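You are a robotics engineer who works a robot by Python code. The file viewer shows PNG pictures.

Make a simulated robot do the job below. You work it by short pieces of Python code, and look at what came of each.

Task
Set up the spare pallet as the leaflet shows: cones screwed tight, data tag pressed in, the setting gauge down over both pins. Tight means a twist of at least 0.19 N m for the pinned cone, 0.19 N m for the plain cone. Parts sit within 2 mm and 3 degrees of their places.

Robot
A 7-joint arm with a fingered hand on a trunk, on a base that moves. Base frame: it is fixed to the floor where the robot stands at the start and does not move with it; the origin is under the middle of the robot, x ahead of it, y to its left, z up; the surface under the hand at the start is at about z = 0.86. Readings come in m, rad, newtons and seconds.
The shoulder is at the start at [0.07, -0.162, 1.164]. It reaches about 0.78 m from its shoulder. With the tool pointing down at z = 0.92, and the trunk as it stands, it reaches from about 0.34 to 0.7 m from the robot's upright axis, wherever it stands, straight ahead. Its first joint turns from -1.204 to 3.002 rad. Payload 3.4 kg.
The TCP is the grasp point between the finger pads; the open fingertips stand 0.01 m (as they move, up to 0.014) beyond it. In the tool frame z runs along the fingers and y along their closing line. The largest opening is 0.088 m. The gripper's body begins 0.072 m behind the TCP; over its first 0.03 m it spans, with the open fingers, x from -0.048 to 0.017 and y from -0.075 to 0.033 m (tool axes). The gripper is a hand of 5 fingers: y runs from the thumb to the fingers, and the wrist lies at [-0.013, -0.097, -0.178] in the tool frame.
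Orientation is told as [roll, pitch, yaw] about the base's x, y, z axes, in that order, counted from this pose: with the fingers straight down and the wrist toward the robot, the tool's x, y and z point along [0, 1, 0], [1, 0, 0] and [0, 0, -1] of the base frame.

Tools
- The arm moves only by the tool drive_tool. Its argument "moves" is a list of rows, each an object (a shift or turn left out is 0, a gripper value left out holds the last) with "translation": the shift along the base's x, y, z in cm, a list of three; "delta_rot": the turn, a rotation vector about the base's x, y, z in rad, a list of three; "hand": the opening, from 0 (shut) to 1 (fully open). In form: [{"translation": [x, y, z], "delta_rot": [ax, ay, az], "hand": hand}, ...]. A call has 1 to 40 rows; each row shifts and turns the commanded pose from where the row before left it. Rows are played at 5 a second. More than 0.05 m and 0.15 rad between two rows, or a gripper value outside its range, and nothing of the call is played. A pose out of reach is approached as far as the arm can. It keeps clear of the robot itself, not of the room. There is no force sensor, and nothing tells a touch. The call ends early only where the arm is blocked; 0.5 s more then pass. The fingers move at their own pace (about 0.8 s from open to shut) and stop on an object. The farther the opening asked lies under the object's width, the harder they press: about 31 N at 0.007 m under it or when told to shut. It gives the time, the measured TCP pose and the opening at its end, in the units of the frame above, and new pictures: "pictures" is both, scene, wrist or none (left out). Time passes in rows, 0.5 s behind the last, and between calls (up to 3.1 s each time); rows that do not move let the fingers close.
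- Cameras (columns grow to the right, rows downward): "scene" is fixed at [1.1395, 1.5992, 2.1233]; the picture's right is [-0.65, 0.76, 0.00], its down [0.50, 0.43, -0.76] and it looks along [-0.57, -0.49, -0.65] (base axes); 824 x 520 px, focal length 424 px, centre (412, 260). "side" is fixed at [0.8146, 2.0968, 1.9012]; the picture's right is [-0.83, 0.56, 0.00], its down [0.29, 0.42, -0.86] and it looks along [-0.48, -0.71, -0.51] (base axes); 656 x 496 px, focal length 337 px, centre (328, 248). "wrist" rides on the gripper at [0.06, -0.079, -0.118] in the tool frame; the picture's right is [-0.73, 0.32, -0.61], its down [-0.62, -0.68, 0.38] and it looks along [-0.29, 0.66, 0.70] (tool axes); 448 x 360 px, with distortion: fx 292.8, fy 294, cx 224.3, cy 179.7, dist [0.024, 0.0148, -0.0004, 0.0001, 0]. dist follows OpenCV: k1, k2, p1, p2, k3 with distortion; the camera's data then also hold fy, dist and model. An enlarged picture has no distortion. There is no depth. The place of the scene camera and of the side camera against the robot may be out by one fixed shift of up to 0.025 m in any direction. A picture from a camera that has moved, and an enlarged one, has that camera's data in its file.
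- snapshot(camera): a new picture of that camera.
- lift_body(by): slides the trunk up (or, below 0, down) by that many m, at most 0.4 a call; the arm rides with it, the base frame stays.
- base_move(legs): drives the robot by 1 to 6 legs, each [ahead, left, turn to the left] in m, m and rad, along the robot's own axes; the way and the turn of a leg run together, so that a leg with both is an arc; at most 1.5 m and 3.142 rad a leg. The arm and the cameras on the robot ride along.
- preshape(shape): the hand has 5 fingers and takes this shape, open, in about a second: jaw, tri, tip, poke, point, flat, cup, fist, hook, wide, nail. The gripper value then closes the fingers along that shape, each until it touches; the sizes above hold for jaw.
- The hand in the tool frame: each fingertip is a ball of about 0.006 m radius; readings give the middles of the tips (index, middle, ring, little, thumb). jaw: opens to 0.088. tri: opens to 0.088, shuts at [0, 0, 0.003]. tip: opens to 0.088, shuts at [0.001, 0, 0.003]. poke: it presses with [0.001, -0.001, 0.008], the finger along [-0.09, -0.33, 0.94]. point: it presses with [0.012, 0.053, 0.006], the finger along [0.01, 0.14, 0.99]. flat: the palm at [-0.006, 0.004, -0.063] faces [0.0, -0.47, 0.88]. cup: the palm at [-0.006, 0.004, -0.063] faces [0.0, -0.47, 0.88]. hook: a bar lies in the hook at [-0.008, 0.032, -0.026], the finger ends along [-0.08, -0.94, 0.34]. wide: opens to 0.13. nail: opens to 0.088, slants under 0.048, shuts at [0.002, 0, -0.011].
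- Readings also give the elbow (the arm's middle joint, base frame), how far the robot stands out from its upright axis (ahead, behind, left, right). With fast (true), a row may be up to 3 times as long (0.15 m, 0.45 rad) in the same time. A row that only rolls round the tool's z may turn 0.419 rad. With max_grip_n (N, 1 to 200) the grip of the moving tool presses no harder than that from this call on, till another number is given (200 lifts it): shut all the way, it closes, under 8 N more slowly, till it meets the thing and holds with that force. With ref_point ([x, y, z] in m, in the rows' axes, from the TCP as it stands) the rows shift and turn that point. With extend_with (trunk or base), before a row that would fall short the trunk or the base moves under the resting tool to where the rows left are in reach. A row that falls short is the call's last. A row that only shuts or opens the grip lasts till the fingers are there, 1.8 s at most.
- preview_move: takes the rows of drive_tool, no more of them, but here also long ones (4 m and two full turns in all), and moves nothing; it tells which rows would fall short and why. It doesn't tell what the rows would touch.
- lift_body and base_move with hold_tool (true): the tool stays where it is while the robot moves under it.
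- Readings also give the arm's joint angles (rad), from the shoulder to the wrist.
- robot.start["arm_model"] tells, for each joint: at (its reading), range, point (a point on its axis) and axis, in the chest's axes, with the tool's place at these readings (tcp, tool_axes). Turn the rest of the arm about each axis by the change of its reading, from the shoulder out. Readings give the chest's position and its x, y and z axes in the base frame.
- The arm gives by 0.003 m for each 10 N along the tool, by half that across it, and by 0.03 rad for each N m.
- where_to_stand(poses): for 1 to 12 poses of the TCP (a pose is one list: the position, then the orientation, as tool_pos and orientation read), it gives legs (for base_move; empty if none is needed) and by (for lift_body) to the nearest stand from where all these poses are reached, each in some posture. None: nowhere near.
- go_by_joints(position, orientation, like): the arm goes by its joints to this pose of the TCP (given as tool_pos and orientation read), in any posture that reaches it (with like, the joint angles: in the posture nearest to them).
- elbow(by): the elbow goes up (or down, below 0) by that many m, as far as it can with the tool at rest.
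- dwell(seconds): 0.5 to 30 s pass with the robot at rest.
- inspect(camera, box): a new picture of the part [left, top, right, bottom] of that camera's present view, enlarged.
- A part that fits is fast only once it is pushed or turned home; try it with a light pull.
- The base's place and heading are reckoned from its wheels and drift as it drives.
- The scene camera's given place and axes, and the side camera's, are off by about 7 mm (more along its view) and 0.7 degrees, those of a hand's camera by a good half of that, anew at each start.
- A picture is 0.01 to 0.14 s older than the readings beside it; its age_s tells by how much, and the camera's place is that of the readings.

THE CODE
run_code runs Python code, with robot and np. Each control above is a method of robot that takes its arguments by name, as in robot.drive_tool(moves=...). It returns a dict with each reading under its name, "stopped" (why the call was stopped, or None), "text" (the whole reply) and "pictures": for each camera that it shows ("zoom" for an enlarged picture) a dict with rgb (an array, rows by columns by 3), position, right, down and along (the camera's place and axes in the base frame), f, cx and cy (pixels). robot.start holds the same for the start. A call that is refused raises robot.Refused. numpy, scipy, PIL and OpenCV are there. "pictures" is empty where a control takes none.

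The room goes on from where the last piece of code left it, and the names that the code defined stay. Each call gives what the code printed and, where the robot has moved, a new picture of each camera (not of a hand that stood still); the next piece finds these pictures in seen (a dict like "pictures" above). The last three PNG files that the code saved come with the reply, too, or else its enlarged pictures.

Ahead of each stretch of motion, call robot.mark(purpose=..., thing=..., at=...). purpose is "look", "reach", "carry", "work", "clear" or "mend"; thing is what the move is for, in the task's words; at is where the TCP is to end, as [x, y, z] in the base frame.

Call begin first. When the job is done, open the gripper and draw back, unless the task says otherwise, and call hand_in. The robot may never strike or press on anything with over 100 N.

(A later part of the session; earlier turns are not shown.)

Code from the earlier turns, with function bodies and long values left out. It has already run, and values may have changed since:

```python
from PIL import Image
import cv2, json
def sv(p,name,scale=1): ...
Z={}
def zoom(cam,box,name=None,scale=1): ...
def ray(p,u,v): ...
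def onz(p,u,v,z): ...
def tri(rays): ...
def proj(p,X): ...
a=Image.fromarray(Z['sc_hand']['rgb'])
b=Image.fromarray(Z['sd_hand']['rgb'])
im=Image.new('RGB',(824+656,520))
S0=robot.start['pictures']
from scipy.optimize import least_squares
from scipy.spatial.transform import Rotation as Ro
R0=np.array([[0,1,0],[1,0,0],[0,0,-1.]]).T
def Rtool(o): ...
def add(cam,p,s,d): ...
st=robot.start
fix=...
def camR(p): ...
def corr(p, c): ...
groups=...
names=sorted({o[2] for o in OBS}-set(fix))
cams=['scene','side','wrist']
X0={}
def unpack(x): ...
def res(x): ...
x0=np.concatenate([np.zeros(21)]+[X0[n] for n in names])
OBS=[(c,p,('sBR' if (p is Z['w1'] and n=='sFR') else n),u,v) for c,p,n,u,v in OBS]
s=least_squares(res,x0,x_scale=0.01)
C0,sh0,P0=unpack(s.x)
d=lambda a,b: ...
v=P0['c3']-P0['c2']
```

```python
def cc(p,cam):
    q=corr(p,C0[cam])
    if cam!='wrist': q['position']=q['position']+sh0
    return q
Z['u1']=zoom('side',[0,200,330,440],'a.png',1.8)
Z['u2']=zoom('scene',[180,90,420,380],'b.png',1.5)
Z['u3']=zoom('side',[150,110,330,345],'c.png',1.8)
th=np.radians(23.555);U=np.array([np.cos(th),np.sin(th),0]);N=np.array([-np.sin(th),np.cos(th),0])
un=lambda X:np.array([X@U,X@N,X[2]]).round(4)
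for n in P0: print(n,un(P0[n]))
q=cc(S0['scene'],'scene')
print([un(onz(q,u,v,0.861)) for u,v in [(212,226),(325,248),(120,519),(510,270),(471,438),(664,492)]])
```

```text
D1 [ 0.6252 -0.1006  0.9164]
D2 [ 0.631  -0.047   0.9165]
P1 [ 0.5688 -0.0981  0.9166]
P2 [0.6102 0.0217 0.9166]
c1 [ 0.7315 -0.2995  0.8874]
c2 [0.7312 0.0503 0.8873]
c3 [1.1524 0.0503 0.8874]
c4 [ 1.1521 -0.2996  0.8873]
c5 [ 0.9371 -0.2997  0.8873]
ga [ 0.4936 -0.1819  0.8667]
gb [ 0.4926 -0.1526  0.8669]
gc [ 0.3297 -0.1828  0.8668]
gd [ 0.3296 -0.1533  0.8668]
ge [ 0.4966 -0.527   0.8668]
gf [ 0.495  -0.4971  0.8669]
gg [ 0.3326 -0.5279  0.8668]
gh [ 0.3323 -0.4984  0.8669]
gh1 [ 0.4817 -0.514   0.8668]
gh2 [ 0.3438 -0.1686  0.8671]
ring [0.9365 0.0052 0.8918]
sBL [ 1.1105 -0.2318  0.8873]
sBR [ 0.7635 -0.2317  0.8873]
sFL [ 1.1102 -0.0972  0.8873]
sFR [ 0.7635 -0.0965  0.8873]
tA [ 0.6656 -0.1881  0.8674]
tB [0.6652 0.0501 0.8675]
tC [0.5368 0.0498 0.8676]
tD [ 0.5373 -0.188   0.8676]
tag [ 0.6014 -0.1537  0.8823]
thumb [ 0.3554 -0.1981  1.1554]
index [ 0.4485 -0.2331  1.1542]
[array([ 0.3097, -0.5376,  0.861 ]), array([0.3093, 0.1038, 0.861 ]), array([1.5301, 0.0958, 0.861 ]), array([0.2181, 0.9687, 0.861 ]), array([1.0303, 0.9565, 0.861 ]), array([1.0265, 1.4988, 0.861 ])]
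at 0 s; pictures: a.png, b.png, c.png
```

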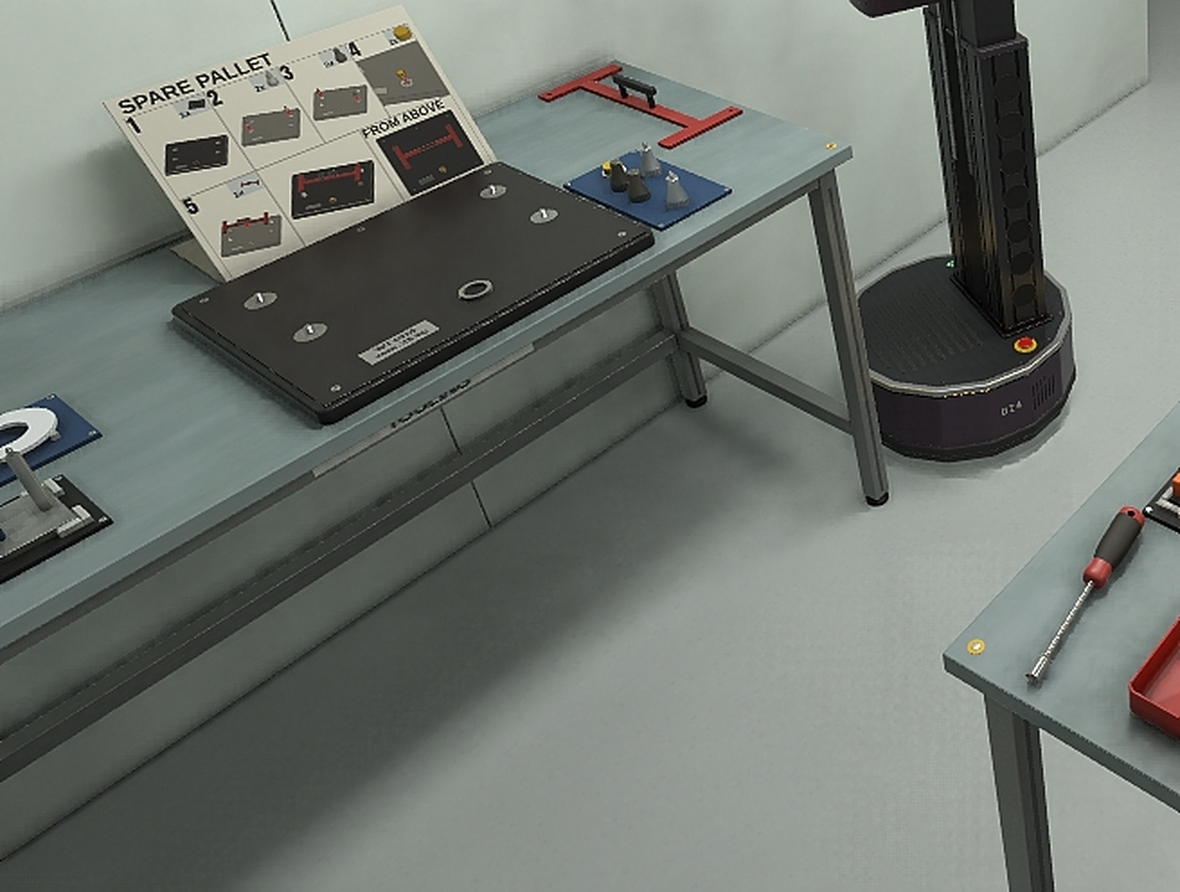

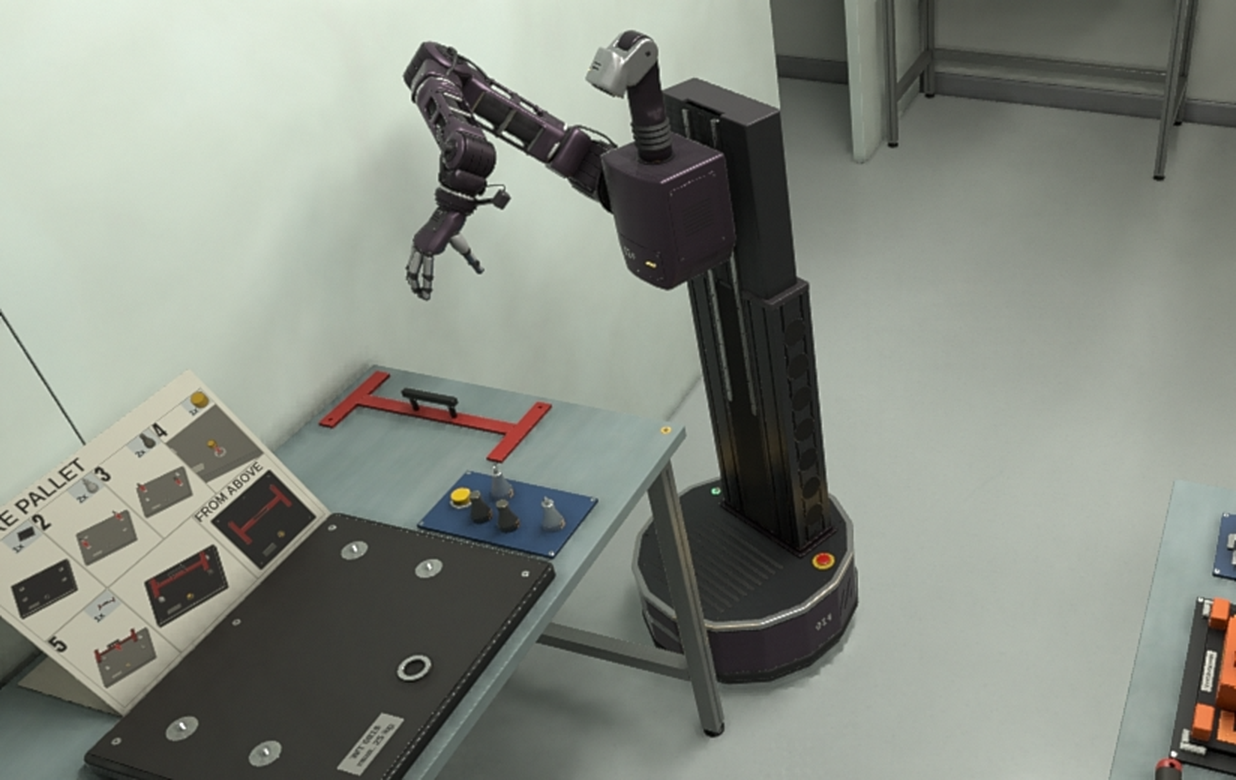

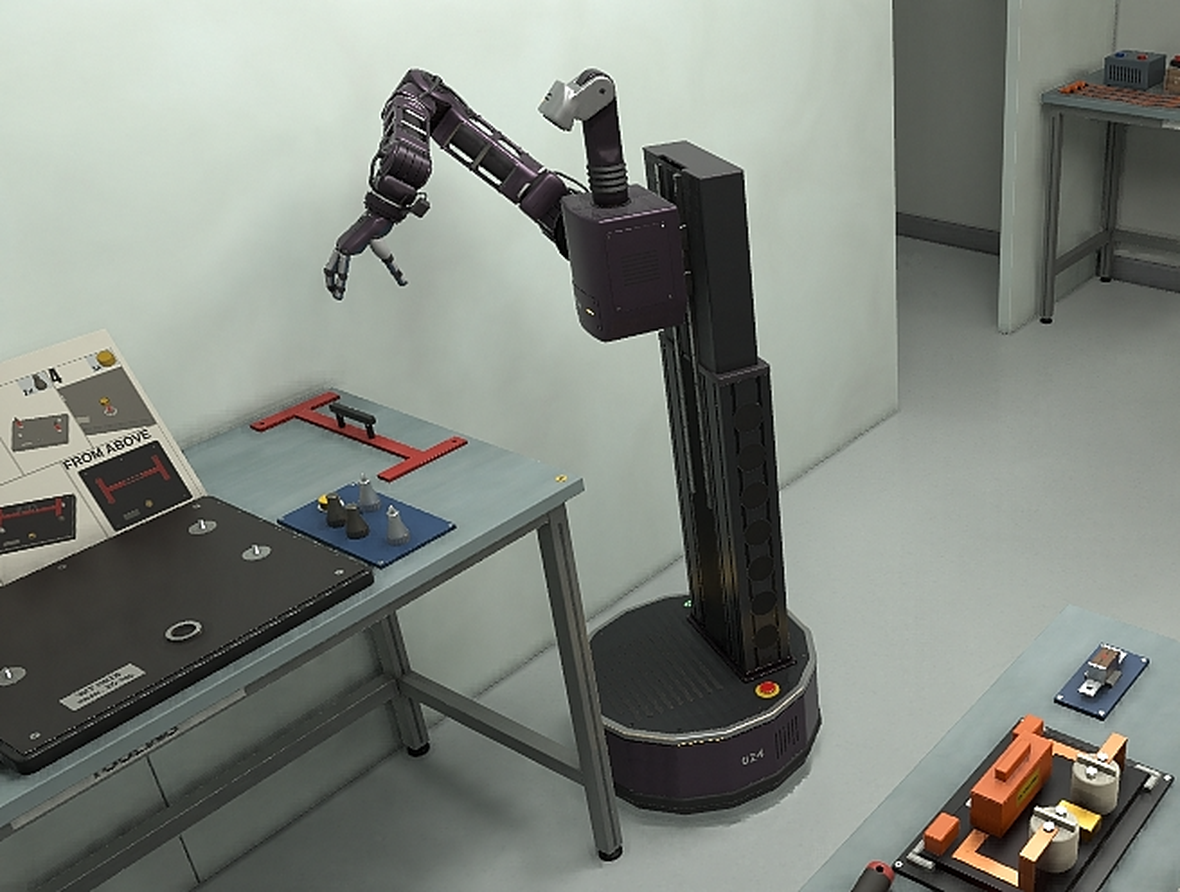

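```python
AM=robot.start['arm_model']
qa=np.array(AM['at']);qr=np.array(AM['range']);PT=np.array(AM['point']);AX=np.array(AM['axis']);AX/=np.linalg.norm(AX,axis=1)[:,None]
TCP0=np.array(AM['tcp']);TA0=np.array(AM['tool_axes']).T
def rot(a,t):
    K=np.array([[0,-a[2],a[1]],[a[2],0,-a[0]],[-a[1],a[0],0]]);return np.eye(3)+np.sin(t)*K+(1-np.cos(t))*K@K
def fk(q):
    R=np.eye(3);t=np.zeros(3);ps=[];ax=[]
    for i in range(7):
        ps.append(R@PT[i]+t);ax.append(R@AX[i])
        Ri=rot(AX[i],q[i]-qa[i]); t=t+R@(PT[i]-Ri@PT[i]); R=R@Ri
    p=R@TCP0+t; ps=np.array(ps);ax=np.array(ax)
    J=np.vstack([np.cross(ax,p-ps).T,ax.T])
    return p,R@TA0,J,ps
def ik(p,R,q,it=60,m=0.06):
    q=q.copy();lo=qr[:,0]+m;hi=qr[:,1]-m
    for i in range(it):
        pc,Rc,J,_=fk(q); e=np.r_[p-pc,0.3*Ro.from_matrix(R@Rc.T).as_rotvec()]
        if np.linalg.norm(e)<3e-4: return q,True
        J=J.copy();J[3:]*=0.3
        free=np.ones(7,bool)
        for k in range(3):
            Jf=J*free; dq=Jf.T@np.linalg.solve(Jf@Jf.T+1e-4*np.eye(6),e)
            bad=((q>=hi-1e-6)&(dq>0))|((q<=lo+1e-6)&(dq<0))
            if not (bad&free).any(): break
            free&=~bad
        dq*=min(1,0.25/np.abs(dq).max()); q=np.clip(q+dq,lo,hi)
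    return q,False
def yawrange(p,step=0.15):
    # p in chest frame
    best=None
    az=np.arctan2(p[1]+0.16,p[0]-0.07)
    q0,ok=ik(p,Rtool([0,0,az]),qa,150)
    if not ok: return None
    out=[]
    for sg in (-1,1):
        q=q0;y=az
        while abs(y-az)<3.5:
            q2,ok=ik(p,Rtool([0,0,y+sg*step]),q,25)
            if not ok: break
            q=q2;y+=sg*step
        out.append(y)
    return np.degrees(out).round()
import time;t=time.time()
for cz in (1.164,1.26,1.36,1.44):
    print('chest',cz)
    for x in (0.3,0.38,0.46,0.54):
        print(x,[ (y,yawrange(np.array([x,y,0.93-cz]))) for y in (-0.4,-0.2,0,0.15)])
print(time.time()-t)
```

```text
chest 1.164
0.3 [(-0.4, None), (-0.2, None), (0, None), (0.15, array([ 10., 191.]))]
0.38 [(-0.4, array([-158.,   91.])), (-0.2, None), (0, array([-76., 225.])), (0.15, array([-15., 174.]))]
0.46 [(-0.4, array([-66.,  80.])), (-0.2, array([-75., 132.])), (0, array([-89., 151.])), (0.15, array([-22., 142.]))]
0.54 [(-0.4, array([-87.,  67.])), (-0.2, array([-82., 107.])), (0, array([-67., 122.])), (0.15, array([-27., 111.]))]
chest 1.26
0.3 [(-0.4, array([-55., 126.])), (-0.2, None), (0, None), (0.15, array([ 19., 191.]))]
0.38 [(-0.4, array([-72., 117.])), (-0.2, array([-16., 199.])), (0, array([-33., 234.])), (0.15, array([ -7., 174.]))]
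0.46 [(-0.4, array([-109.,   89.])), (-0.2, array([-92., 149.])), (0, array([-89., 160.])), (0.15, array([-22.,  64.]))]
0.54 [(-0.4, array([-113.,   59.])), (-0.2, array([-99., 107.])), (0, array([-76., 122.])), (0.15, array([-27., 102.]))]
chest 1.36
0.3 [(-0.4, array([-98.,  14.])), (-0.2, array([-61., 196.])), (0, array([ 26., 241.])), (0.15, array([ 19., 191.]))]
0.38 [(-0.4, array([-124.,  126.])), (-0.2, array([-25., 199.])), (0, array([-16., 234.])), (0.15, array([ -7., 165.]))]
0.46 [(-0.4, array([-143.,   80.])), (-0.2, array([-92., 157.])), (0, array([-89., 151.])), (0.15, array([-22.,  64.]))]
0.54 [(-0.4, array([-104.,   42.])), (-0.2, array([-108.,   90.])), (0, array([-76.,  45.])), (0.15, array([-18.,  76.]))]
chest 1.44
0.3 [(-0.4, array([-115.,   14.])), (-0.2, array([-79., 196.])), (0, array([-51.,  95.])), (0.15, array([10., 96.]))]
0.38 [(-0.4, array([-175.,    5.])), (-0.2, array([-59., 199.])), (0, array([-50., 234.])), (0.15, array([-15., 131.]))]
0.46 [(-0.4, array([-126.,   46.])), (-0.2, array([-135.,  114.])), (0, array([-89., 125.])), (0.15, array([-22.,  90.]))]
0.54 [(-0.4, array([-79.,   7.])), (-0.2, array([-91.,  64.])), (0, array([-50.,  70.])), (0.15, None)]
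2.0208897590637207
at 0 s; pictures: none, as the robot has not moved
```

```python
cur=np.array(robot.start['tool_pos'])
def pv(rows):
    try:
        return robot.preview_move(moves=rows)
    except robot.Refused as e: return {'text':'REF '+str(e)}
p=np.array([0.52,-0.237,0.93-0.12])
rows=[{'translation':list((p-cur)*100),'delta_rot':[0,0,0]}]+[{'delta_rot':[0,0,0.2]}]*12
r=pv(rows);print(r)
rows=[{'translation':list((p-cur)*100),'delta_rot':[0,0,0]}]+[{'delta_rot':[0,0,-0.2]}]*12
r=pv(rows);print(r)
```

```text
{'stopped': None, 'text': 'would fall short: row 12, 13 (row 12: joint 5, 6 at its end (1 is at the shoulder); short by 0.002 m and 0.052 rad; no clear posture reaches the last pose from here; it does with the base 0.1 m ahead and 0.0 to the left; it does with the tool turned by [-0.175, -0.192, 0.0] rad about the base axes; with extend_with the robot looks for a place from which the rows are in reach)\nfingertips at the last pose, as now bent (base frame): [[0.48, -0.206, 0.809], [0.488, -0.195, 0.808], [0.498, -0.185, 0.811], [0.508, -0.177, 0.827], [0.556, -0.269, 0.81]]', 'would fall short': 'row 12, 13 (row 12: joint 5, 6 at its end (1 is at the shoulder); short by 0.002 m and 0.052 rad; no clear posture reaches the last pose from here; it does with the base 0.1 m ahead and 0.0 to the left; it does with the tool turned by [-0.175, -0.192, 0.0] rad about the base axes; with extend_with the robot looks for a place from which the rows are in reach)', 'fingertips at the last pose, as now bent (base frame)': [[0.48, -0.206, 0.809], [0.488, -0.195, 0.808], [0.498, -0.185, 0.811], [0.508, -0.177, 0.827], [0.556, -0.269, 0.81]], 'pictures': {}}
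{'stopped': None, 'text': 'would fall short: row 13 (row 13: joint 3, 6 at its end (1 is at the shoulder); short by 0.002 m and 0.157 rad; another posture of the arm reaches the last pose; with extend_with the robot looks for a place from which the rows are in reach)\nfingertips at the last pose, as now bent (base frame): [[0.486, -0.272, 0.809], [0.476, -0.263, 0.808], [0.467, -0.252, 0.811], [0.46, -0.241, 0.827], [0.556, -0.202, 0.81]]', 'would fall short': 'row 13 (row 13: joint 3, 6 at its end (1 is at the shoulder); short by 0.002 m and 0.157 rad; another posture of the arm reaches the last pose; with extend_with the robot looks for a place from which the rows are in reach)', 'fingertips at the last pose, as now bent (base frame)': [[0.486, -0.272, 0.809], [0.476, -0.263, 0.808], [0.467, -0.252, 0.811], [0.46, -0.241, 0.827], [0.556, -0.202, 0.81]], 'pictures': {}}
at 0 s; pictures: scene, wrist, side
```

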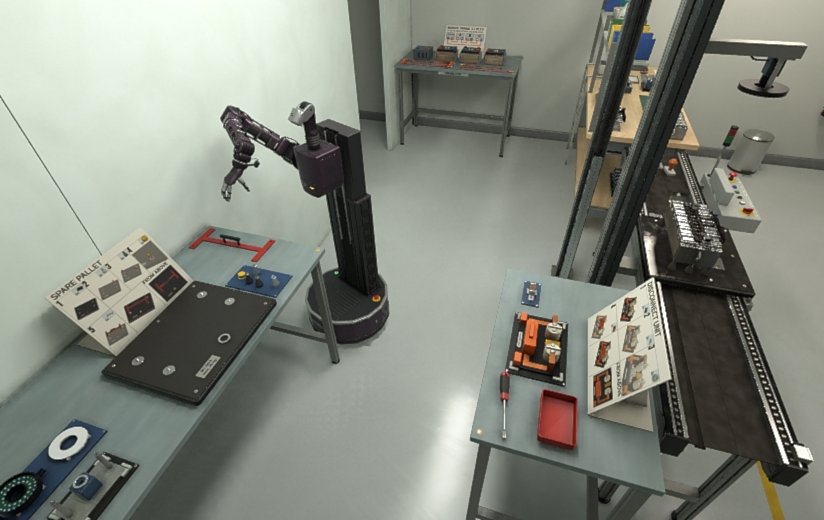

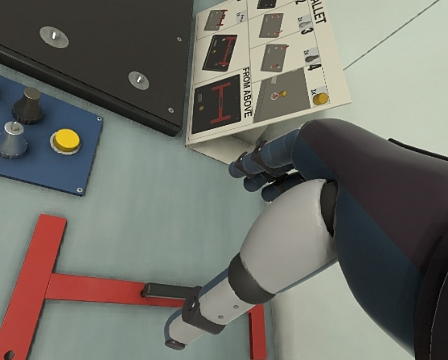

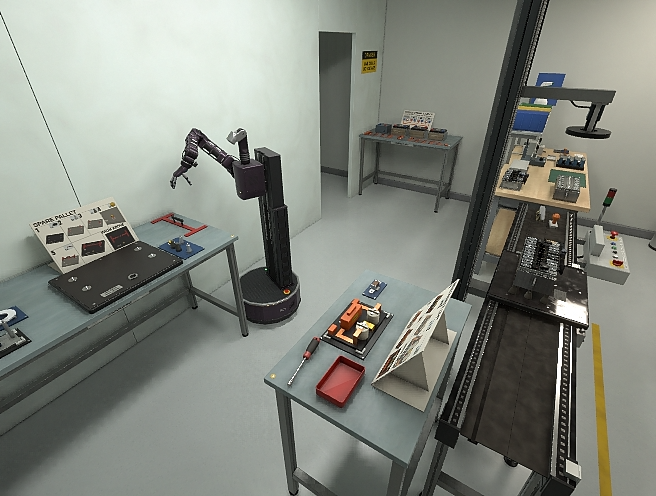

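```python
import re
def firstshort(rows):
    r=pv(rows); t=r['text']
    m=re.search(r'would fall short: row (\d+)',t)
    return (int(m.group(1)) if m else None),t
def prange(p,y0=0):
    out=[]
    for sg in (-1,1):
        rows=[{'translation':list((p-cur)*100),'delta_rot':[0,0,y0]}]+[{'delta_rot':[0,0,0.2*sg]}]*17
        k,t=firstshort(rows)
        if k==1: return 'X'
        out.append(round(y0+sg*0.2*((k or 19)-2),1))
    return out
T={'FL':(1.110,-0.097),'BL':(1.110,-0.232),'FR':(0.763,-0.097),'BR':(0.763,-0.232),'ring':(0.9365,0.005),'P2':(0.61,0.022),'P1':(0.569,-0.098),'tag':(0.601,-0.154)}
t=time.time()
for ub,nb,dz in [(1.05,0.30,0.12),(1.05,0.30,0.18),(1.0,0.28,0.15),(1.08,0.28,0.15)]:
    print(ub,nb,dz,{k:prange(np.array([nb-n,u-ub,0.915-dz]),0.3 if u>1 else 0) for k,(u,n) in T.items()}, time.time()-t)
```

```text
1.05 0.3 0.12 {'FL': [-1.3, 3.7], 'BL': [-1.3, 2.1], 'FR': [-1.6, 3.4], 'BR': [-2.2, 1.8], 'ring': 'X', 'P2': 'X', 'P1': [-2.8, 1.4], 'tag': [-2.6, 1.4]} 6.96617865562439
1.05 0.3 0.18 {'FL': [-1.3, 3.7], 'BL': [-1.1, 1.7], 'FR': [-1.8, 3.4], 'BR': [-2.2, 1.4], 'ring': 'X', 'P2': 'X', 'P1': [-3.0, 1.2], 'tag': [-2.6, 1.0]} 14.191117763519287
1.0 0.28 0.15 {'FL': [-0.7, 3.5], 'BL': [-0.9, 1.9], 'FR': [-1.2, 0.8], 'BR': [-2.4, 2.0], 'ring': 'X', 'P2': 'X', 'P1': [-2.8, 0.2], 'tag': [-2.8, 1.8]} 21.94658136367798
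1.08 0.28 0.15 {'FL': [-0.9, 3.7], 'BL': [-1.5, 2.3], 'FR': [-1.8, 0.6], 'BR': [-2.4, 1.6], 'ring': 'X', 'P2': 'X', 'P1': [0.0, 1.2], 'tag': [-2.6, 1.2]} 29.676596641540527
at 0 s; pictures: scene, wrist, side
```

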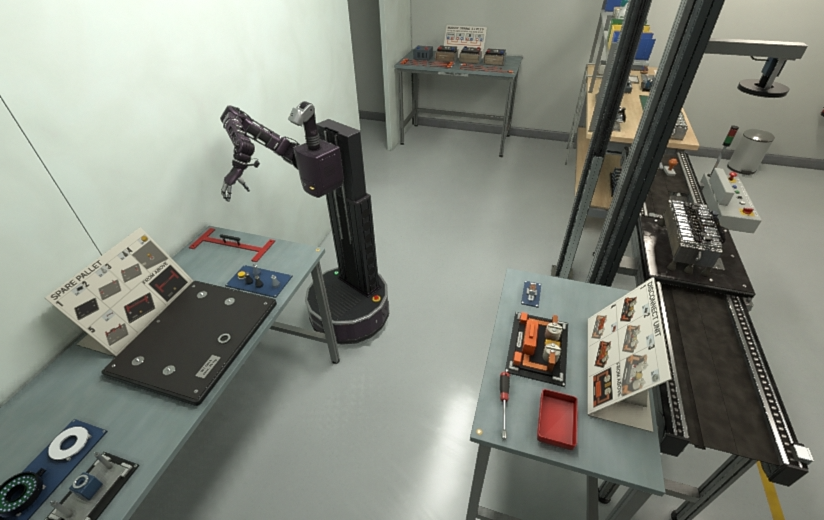

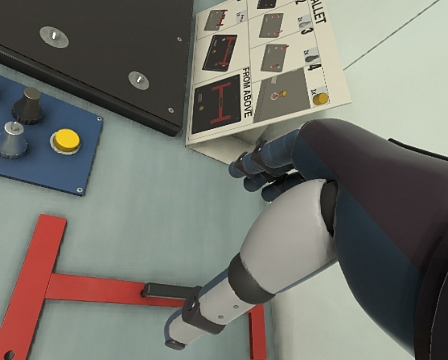

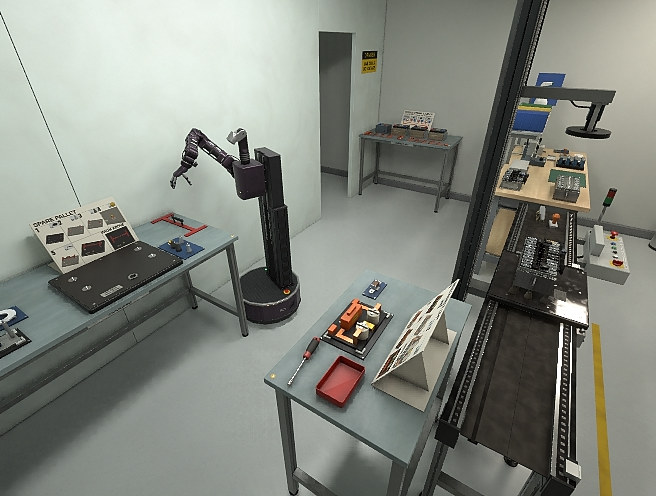

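```python
t=time.time()
Y0={'FL':0.3,'BL':0.3,'FR':0,'BR':0,'ring':1.2,'P2':-0.9,'P1':-0.3,'tag':-0.3}
for ub,nb,dz in [(1.03,0.33,0.12),(1.05,0.35,0.10),(1.0,0.34,0.08)]:
    print(ub,nb,dz,{k:prange(np.array([nb-n,u-ub,0.905-dz]),Y0[k]) for k,(u,n) in T.items()}, time.time()-t)
Z['wP']=zoom('wrist',[0,80,85,165],'a.png',2.5)
Z['scP']=zoom('scene',[230,258,290,296],'b.png',1.5)
```

```text
1.03 0.33 0.12 {'FL': [-1.3, 3.1], 'BL': [-0.9, 1.7], 'FR': [-1.8, 3.4], 'BR': [-2.0, 1.4], 'ring': [0.2, 4.6], 'P2': 'X', 'P1': [-2.7, 1.3], 'tag': [-2.5, 1.3]} 7.723520517349243
1.05 0.35 0.1 {'FL': [-1.5, 2.9], 'BL': [-0.9, 1.5], 'FR': [-2.2, 3.2], 'BR': [-2.0, 1.2], 'ring': [-0.0, 4.6], 'P2': [-2.5, 2.5], 'P1': [-2.5, 1.1], 'tag': [-2.3, 0.9]} 17.325034856796265
1.0 0.34 0.08 {'FL': [-0.9, 2.9], 'BL': [-0.7, 1.5], 'FR': [-1.8, 3.4], 'BR': [-2.0, 1.6], 'ring': [0.2, 4.6], 'P2': 'X', 'P1': [-2.5, 1.7], 'tag': [-2.3, 1.5]} 24.73491334915161
at 0 s; pictures: scene, wrist, side, a.png, b.png
```

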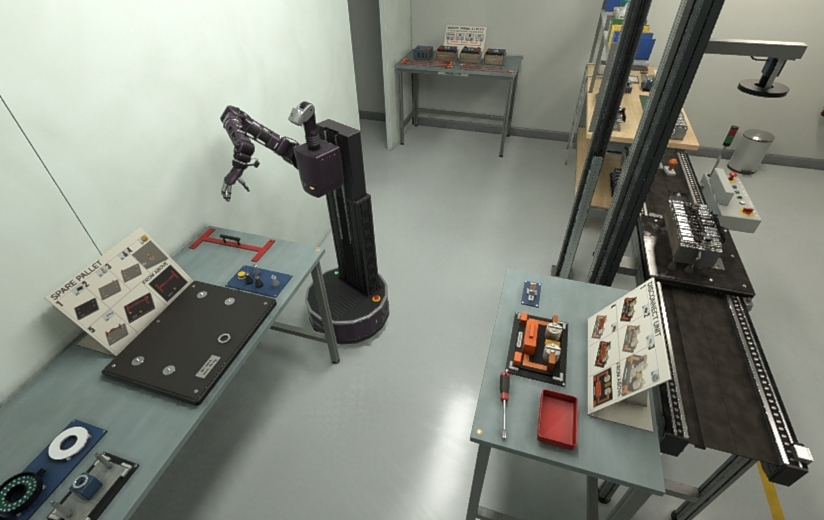

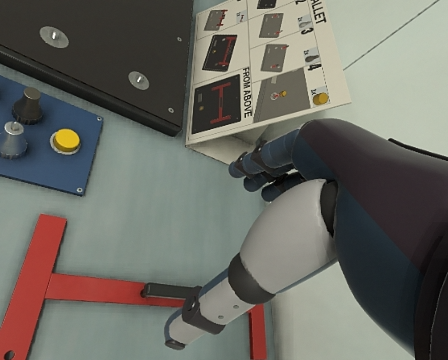

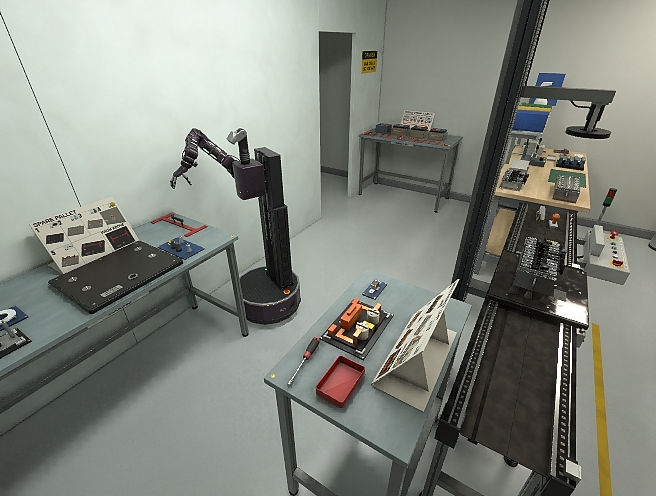

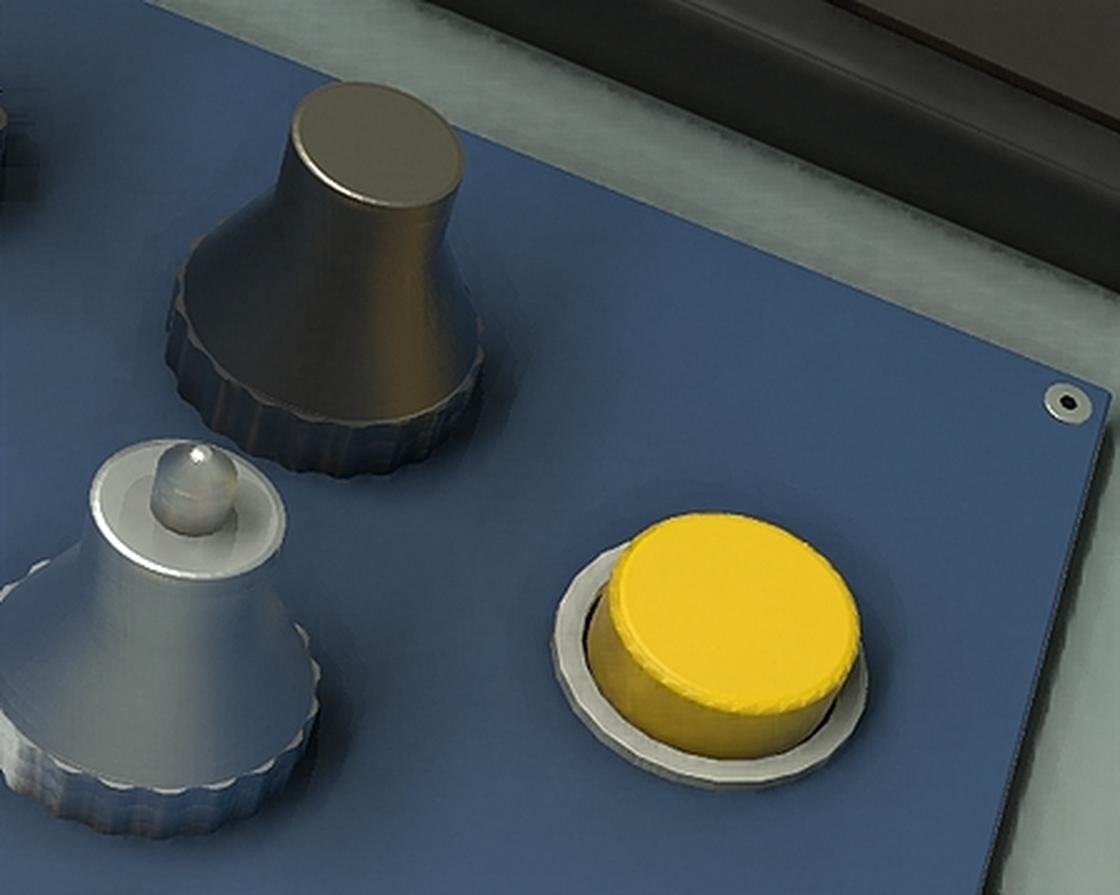

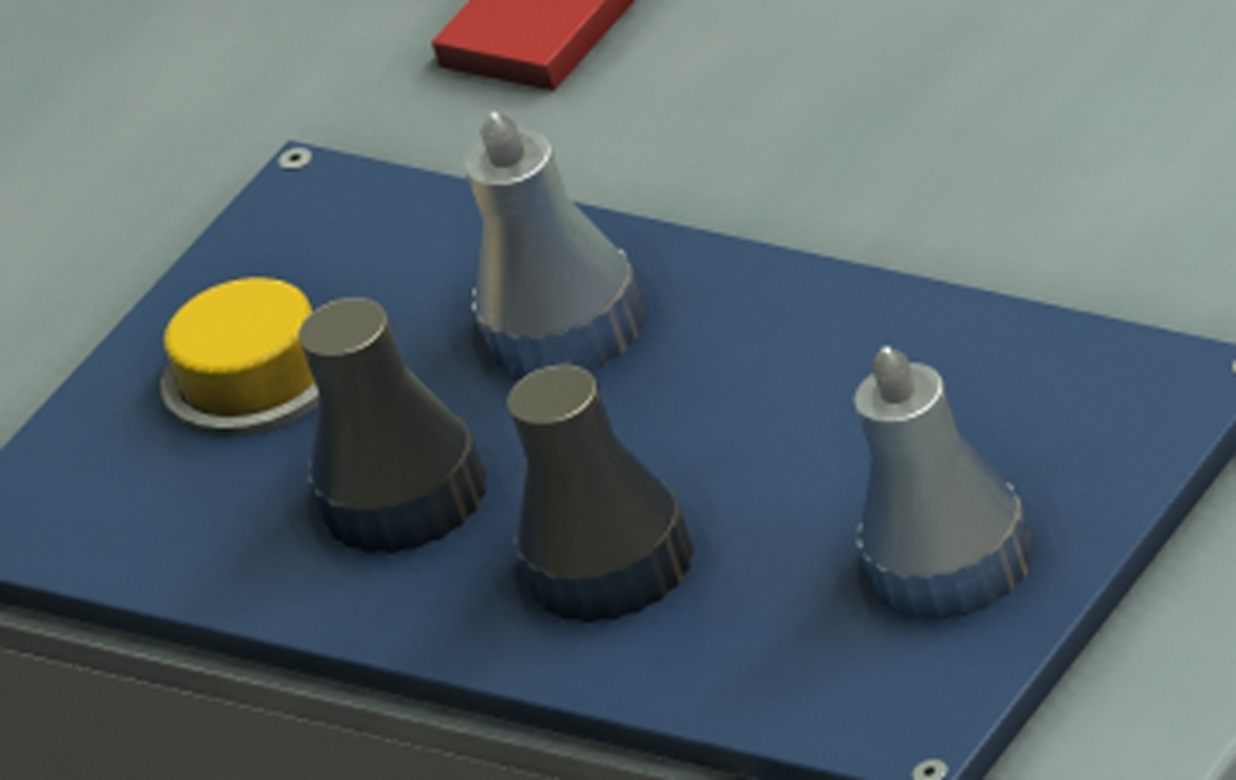

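```python
def circ(c,r,n=72,ax=None):
    a=np.linspace(0,2*np.pi,n)
    P=np.stack([r*np.cos(a),r*np.sin(a),0*a],1)
    if ax is not None:
        ax=ax/np.linalg.norm(ax); v=np.cross([0,0,1],ax); P=P@Ro.from_rotvec(v).as_matrix().T
    return P+c
def overlay(p,q,curves,name,scale=2.5,pts=None):
    im=np.array(Image.fromarray(p['rgb']).resize((int(p['rgb'].shape[1]*scale),int(p['rgb'].shape[0]*scale)),Image.LANCZOS))
    for c in curves:
        uv=(proj(q,c)+.5)*scale-.5
        for u,v in uv:
            if abs(u)<1e4 and abs(v)<1e4: cv2.circle(im,(int(round(u*8)),int(round(v*8))),8,(0,255,0),-1,cv2.LINE_AA,3)
    Image.fromarray(im).save(name)
def conecurves(b,pin=False,ax=np.array([0,0,1.])):
    cs=[circ(b+ax*h,r,48,ax) for h,r in PROF]
    if pin: cs+=[circ(b+ax*HC,0.004,20,ax),np.array([b+ax*(HC+0.013)])]
    return cs
HC=0.049;PROF=[(0,0.019),(0.012,0.019),(0.037,0.010),(HC,0.010)]
cs=[]
for k in ['D1','D2','P1','P2']: cs+=conecurves(np.r_[P0[k][:2],0.8675],k[0]=='P')
cs+=[circ(P0['tag'],0.015),circ(np.r_[P0['tag'][:2],0.870],0.019)]
overlay(Z['wP'],cc(Z['wP'],'wrist'),cs,'a.png');overlay(Z['scP'],cc(Z['scP'],'scene'),cs,'b.png',1.5)
for y0 in (-0.9,-0.4,0):
  p=np.array([0.33-0.022,0.61-1.03,0.905-0.12]);print(firstshort([{'translation':list((p-cur)*100),'delta_rot':[0,0,y0]}])[1][:250])
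```

```text
would fall short: row 1 (row 1: joint 4 at its end (1 is at the shoulder); short by 0.334 m and 0.541 rad; another posture of the arm reaches the last pose; with extend_with the robot looks for a place from which the rows are in reach)
fingertips at 
would fall short: row 1 (row 1: joint 4 at its end (1 is at the shoulder); short by 0.342 m and 0.244 rad; another posture of the arm reaches the last pose; with extend_with the robot looks for a place from which the rows are in reach)
fingertips at 
would fall short: row 1 (row 1: joint 4 at its end (1 is at the shoulder); short by 0.322 m and 0.0 rad; another posture of the arm reaches the last pose; with extend_with the robot looks for a place from which the rows are in reach)
fingertips at th
at 0 s; pictures: scene, wrist, side, a.png, b.png
```

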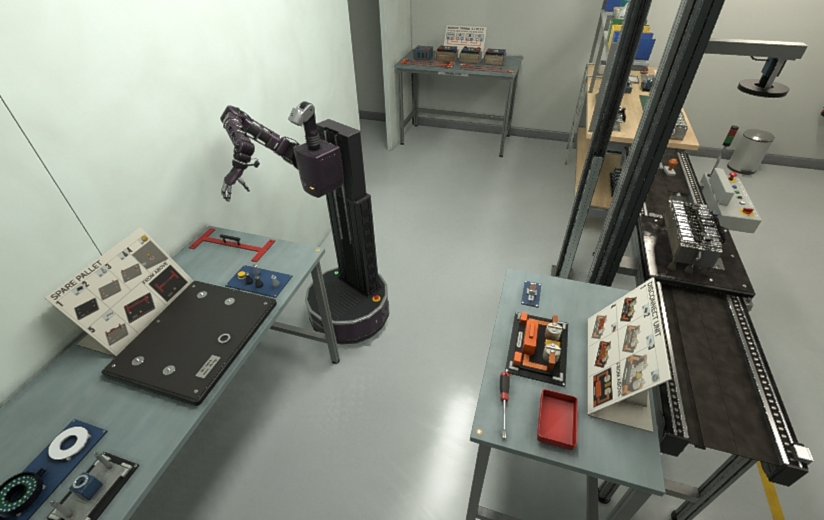

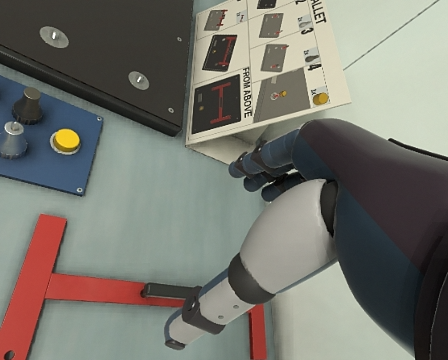

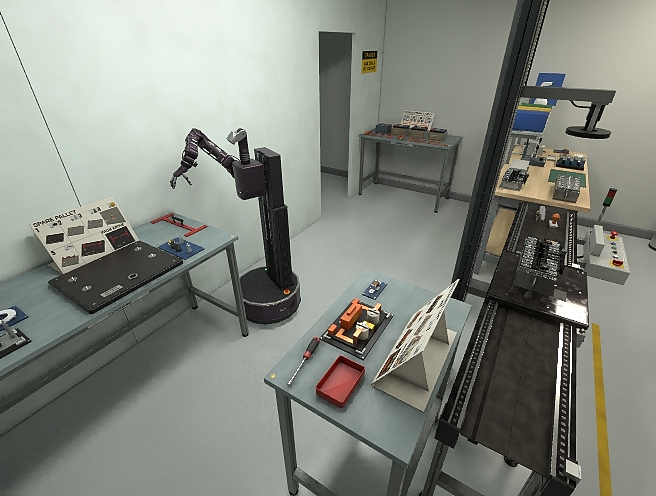

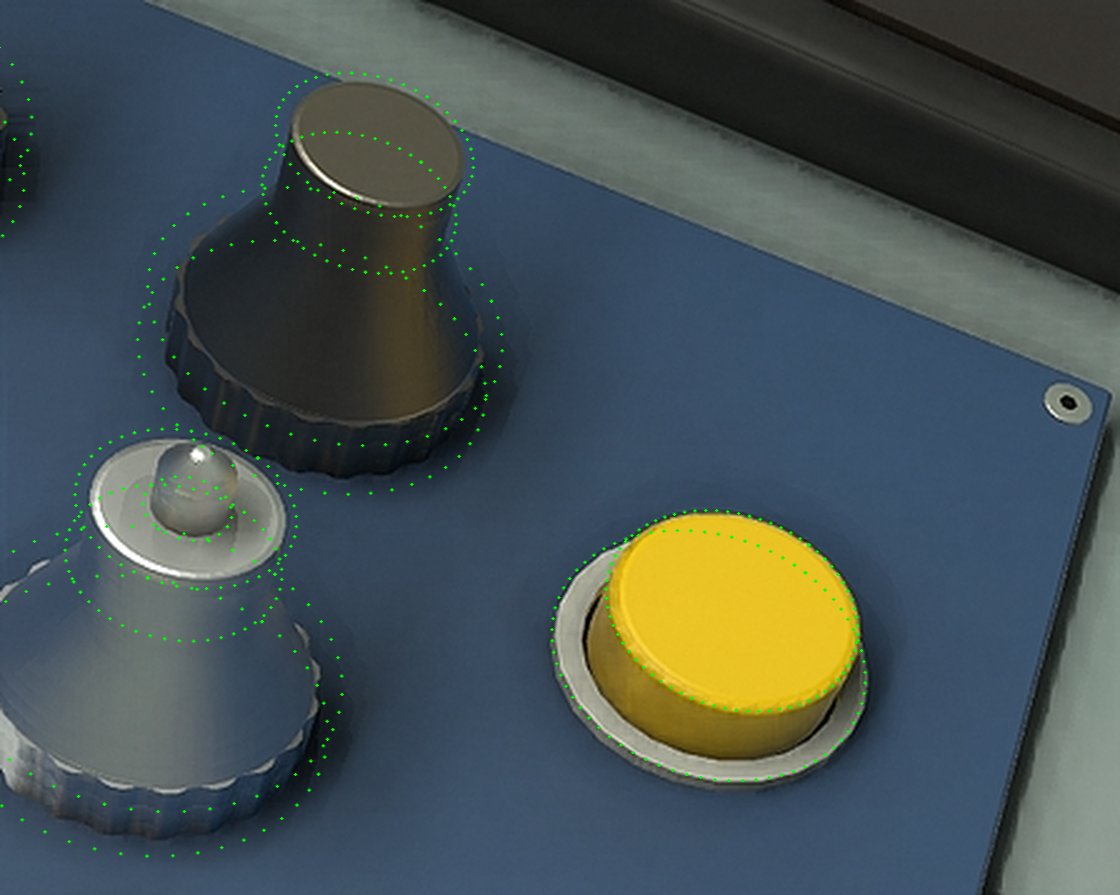

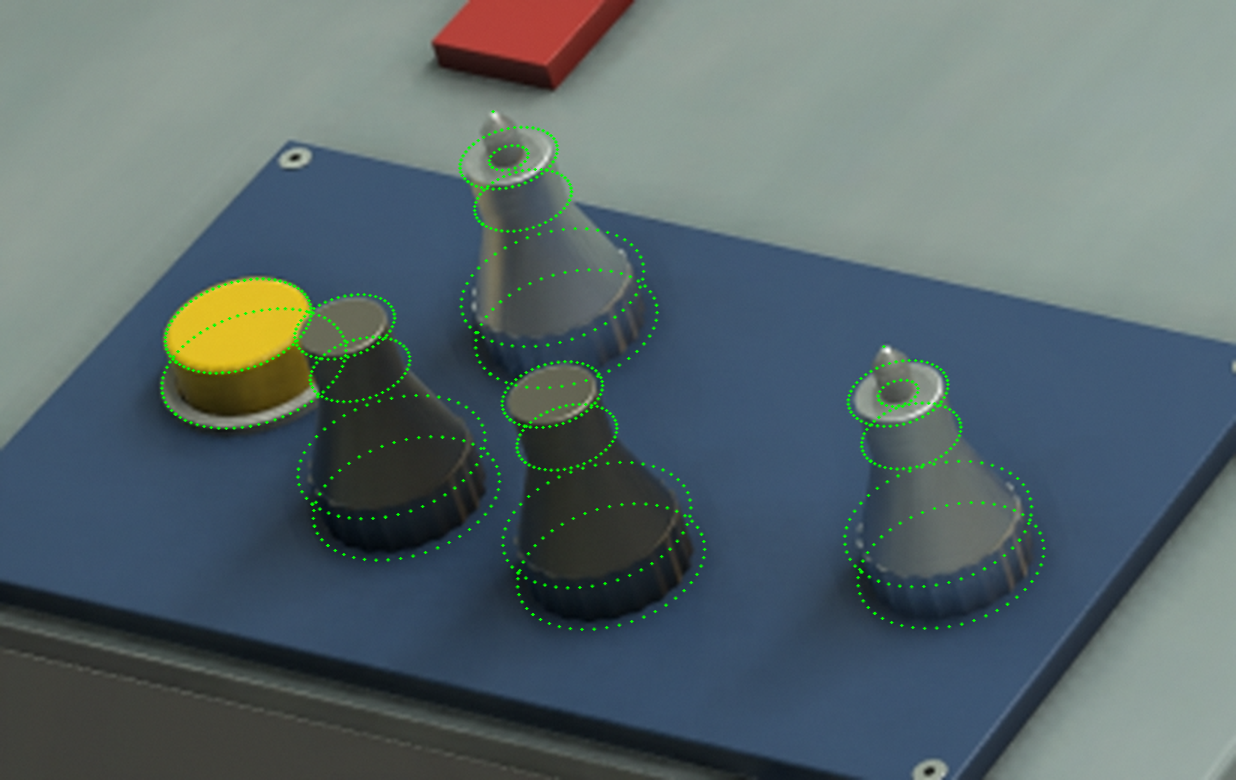

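```python
HC=0.049;PROF=[(0,0.017),(0.010,0.017),(0.036,0.009),(HC,0.009)]
HEAD=th-np.pi/2
def W(u,n,z=0): return u*U+n*N+np.array([0,0,z])
def leg(p0,h0,p1,h1):
    d=rot(np.array([0,0,1.]),-h0)[:2,:2]@(np.array(p1[:2])-np.array(p0[:2])); t=h1-h0
    if abs(t)>1e-6:
        V=np.array([[np.sin(t),-(1-np.cos(t))],[1-np.cos(t),np.sin(t)]])/t; d=np.linalg.solve(V,d)
    return [float(d[0]),float(d[1]),float(t)]
b=robot.start['robot x, y, heading']
legs=[leg(b[:2],b[2],W(0.06,0.42),HEAD),leg(W(0.06,0.42),HEAD,W(1.04,0.34),HEAD)]
print(legs)
robot.mark(purpose='reach',thing='pinned cone',at=[float(x) for x in W(1.0,-0.115,1.256)])
r=robot.lift_body(by=0.10); print(r['stopped'],r['tool_pos'])
r=robot.base_move(legs=legs); print(r['text']); LAST=r
b=r['robot x, y, heading'];print(un(np.r_[b[:2],0]),b[2]-HEAD)
```

```text
[[-0.3409057248708388, 0.29387734514654495, -1.1576840214876323], [0.08000000000000002, 0.9800000000000001, 0.0]]
None [0.4553, -0.0404, 1.2552]
time_s: 10.2
tool_pos: [0.9553, 0.3069, 1.2565]
orientation: [0.002, 0.002, -1.141]
finger_gap: 0.0874
shape: jaw
fingertips: [[0.0053, 0.0491, 0.0018], [-0.0091, 0.0498, 0.0034], [-0.0235, 0.0495, 0.0], [-0.0358, 0.0479, -0.016], [0.0001, -0.0503, 0.0006]]
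joint angles: [2.457, 0.511, -1.993, 2.019, 1.635, -1.21, 1.452]
elbow: [0.6442, 0.3824, 1.4689]
trunk travel left (down, up): [-0.747, 0.193]
robot x, y, heading: [0.7998, 0.7348, -1.141]
stands out: [0.519, 0.261, 0.261, 0.36]
chest position: [0.7993, 0.7349, 1.2602]
chest axes: [[0.4171, -0.9089, -0.0005], [0.9089, 0.4171, 0.001], [-0.0007, -0.0009, 1.0]]
cut short: leg 1
[1.0268 0.354  0.    ] 0.018684021487632263
at 10 s; pictures: scene, wrist, side
```

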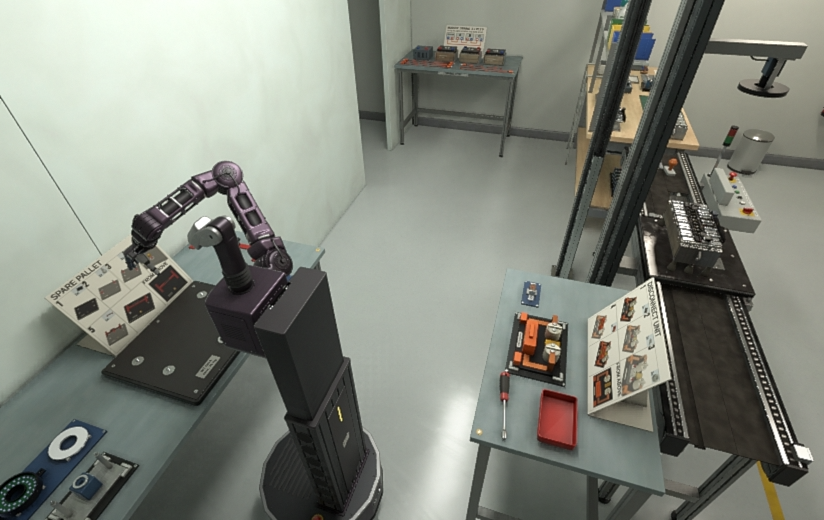

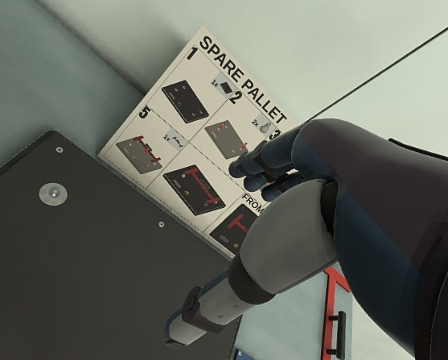

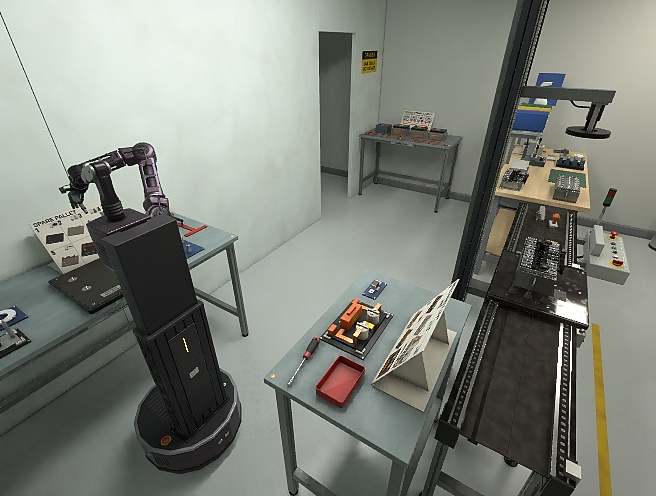

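```python
r=robot.preshape(shape='tri'); print(r['text']); LAST=r
from scipy.ndimage import map_coordinates, gaussian_filter
def zoomat(cam,uv,fac=6):
    Wd,H={'wrist':(448,360),'scene':(824,520),'side':(656,496)}[cam]
    w=Wd/fac/2;h=H/fac/2
    u=np.clip(uv[0],w,Wd-w);v=np.clip(uv[1],h,H-h)
    return zoom(cam,[int(round(u-w)),int(round(v-h)),int(round(u+w)),int(round(v+h))])
def sheet(ps,name,cols=3,scale=1.0):
    ims=[Image.fromarray(p['rgb'] if isinstance(p,dict) else p) for p in ps]
    w=max(i.width for i in ims);h=max(i.height for i in ims);rows=(len(ims)+cols-1)//cols
    S=Image.new('RGB',(w*min(cols,len(ims)),h*rows))
    for i,m in enumerate(ims): S.paste(m,(w*(i%cols),h*(i//cols)))
    if scale!=1: S=S.resize((int(S.width*scale),int(S.height*scale)),Image.LANCZOS)
    S.save(name)
A=[zoomat('wrist',uv) for uv in [(53,194),(59,150),(162,224),(335,300),(245,345),(200,190)]]
sheet(A,'a.png')
hs=zoom('scene',[110,195,200,285]);hd=zoom('side',[50,165,120,225]);sheet([hs,hd],'b.png')
```

```text
time_s: 11.1
tool_pos: [0.955, 0.3067, 1.2564]
orientation: [0.002, 0.002, -1.141]
finger_gap: 0.0865
shape: tri
fingertips: [[0.0064, 0.0493, 0.0015], [-0.0066, 0.0498, 0.0029], [-0.0214, -0.0063, -0.0439], [-0.03, -0.0078, -0.048], [0.0001, -0.0503, 0.0006]]
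joint angles: [2.457, 0.511, -1.993, 2.019, 1.635, -1.21, 1.452]
elbow: [0.6442, 0.3824, 1.4689]
trunk travel left (down, up): [-0.747, 0.193]
robot x, y, heading: [0.7997, 0.7348, -1.141]
stands out: [0.519, 0.261, 0.261, 0.36]
chest position: [0.799, 0.7347, 1.2602]
chest axes: [[0.4171, -0.9089, -0.0006], [0.9089, 0.4171, 0.0013], [-0.0009, -0.0011, 1.0]]
at 11 s; pictures: scene, wrist, side, a.png, b.png
```

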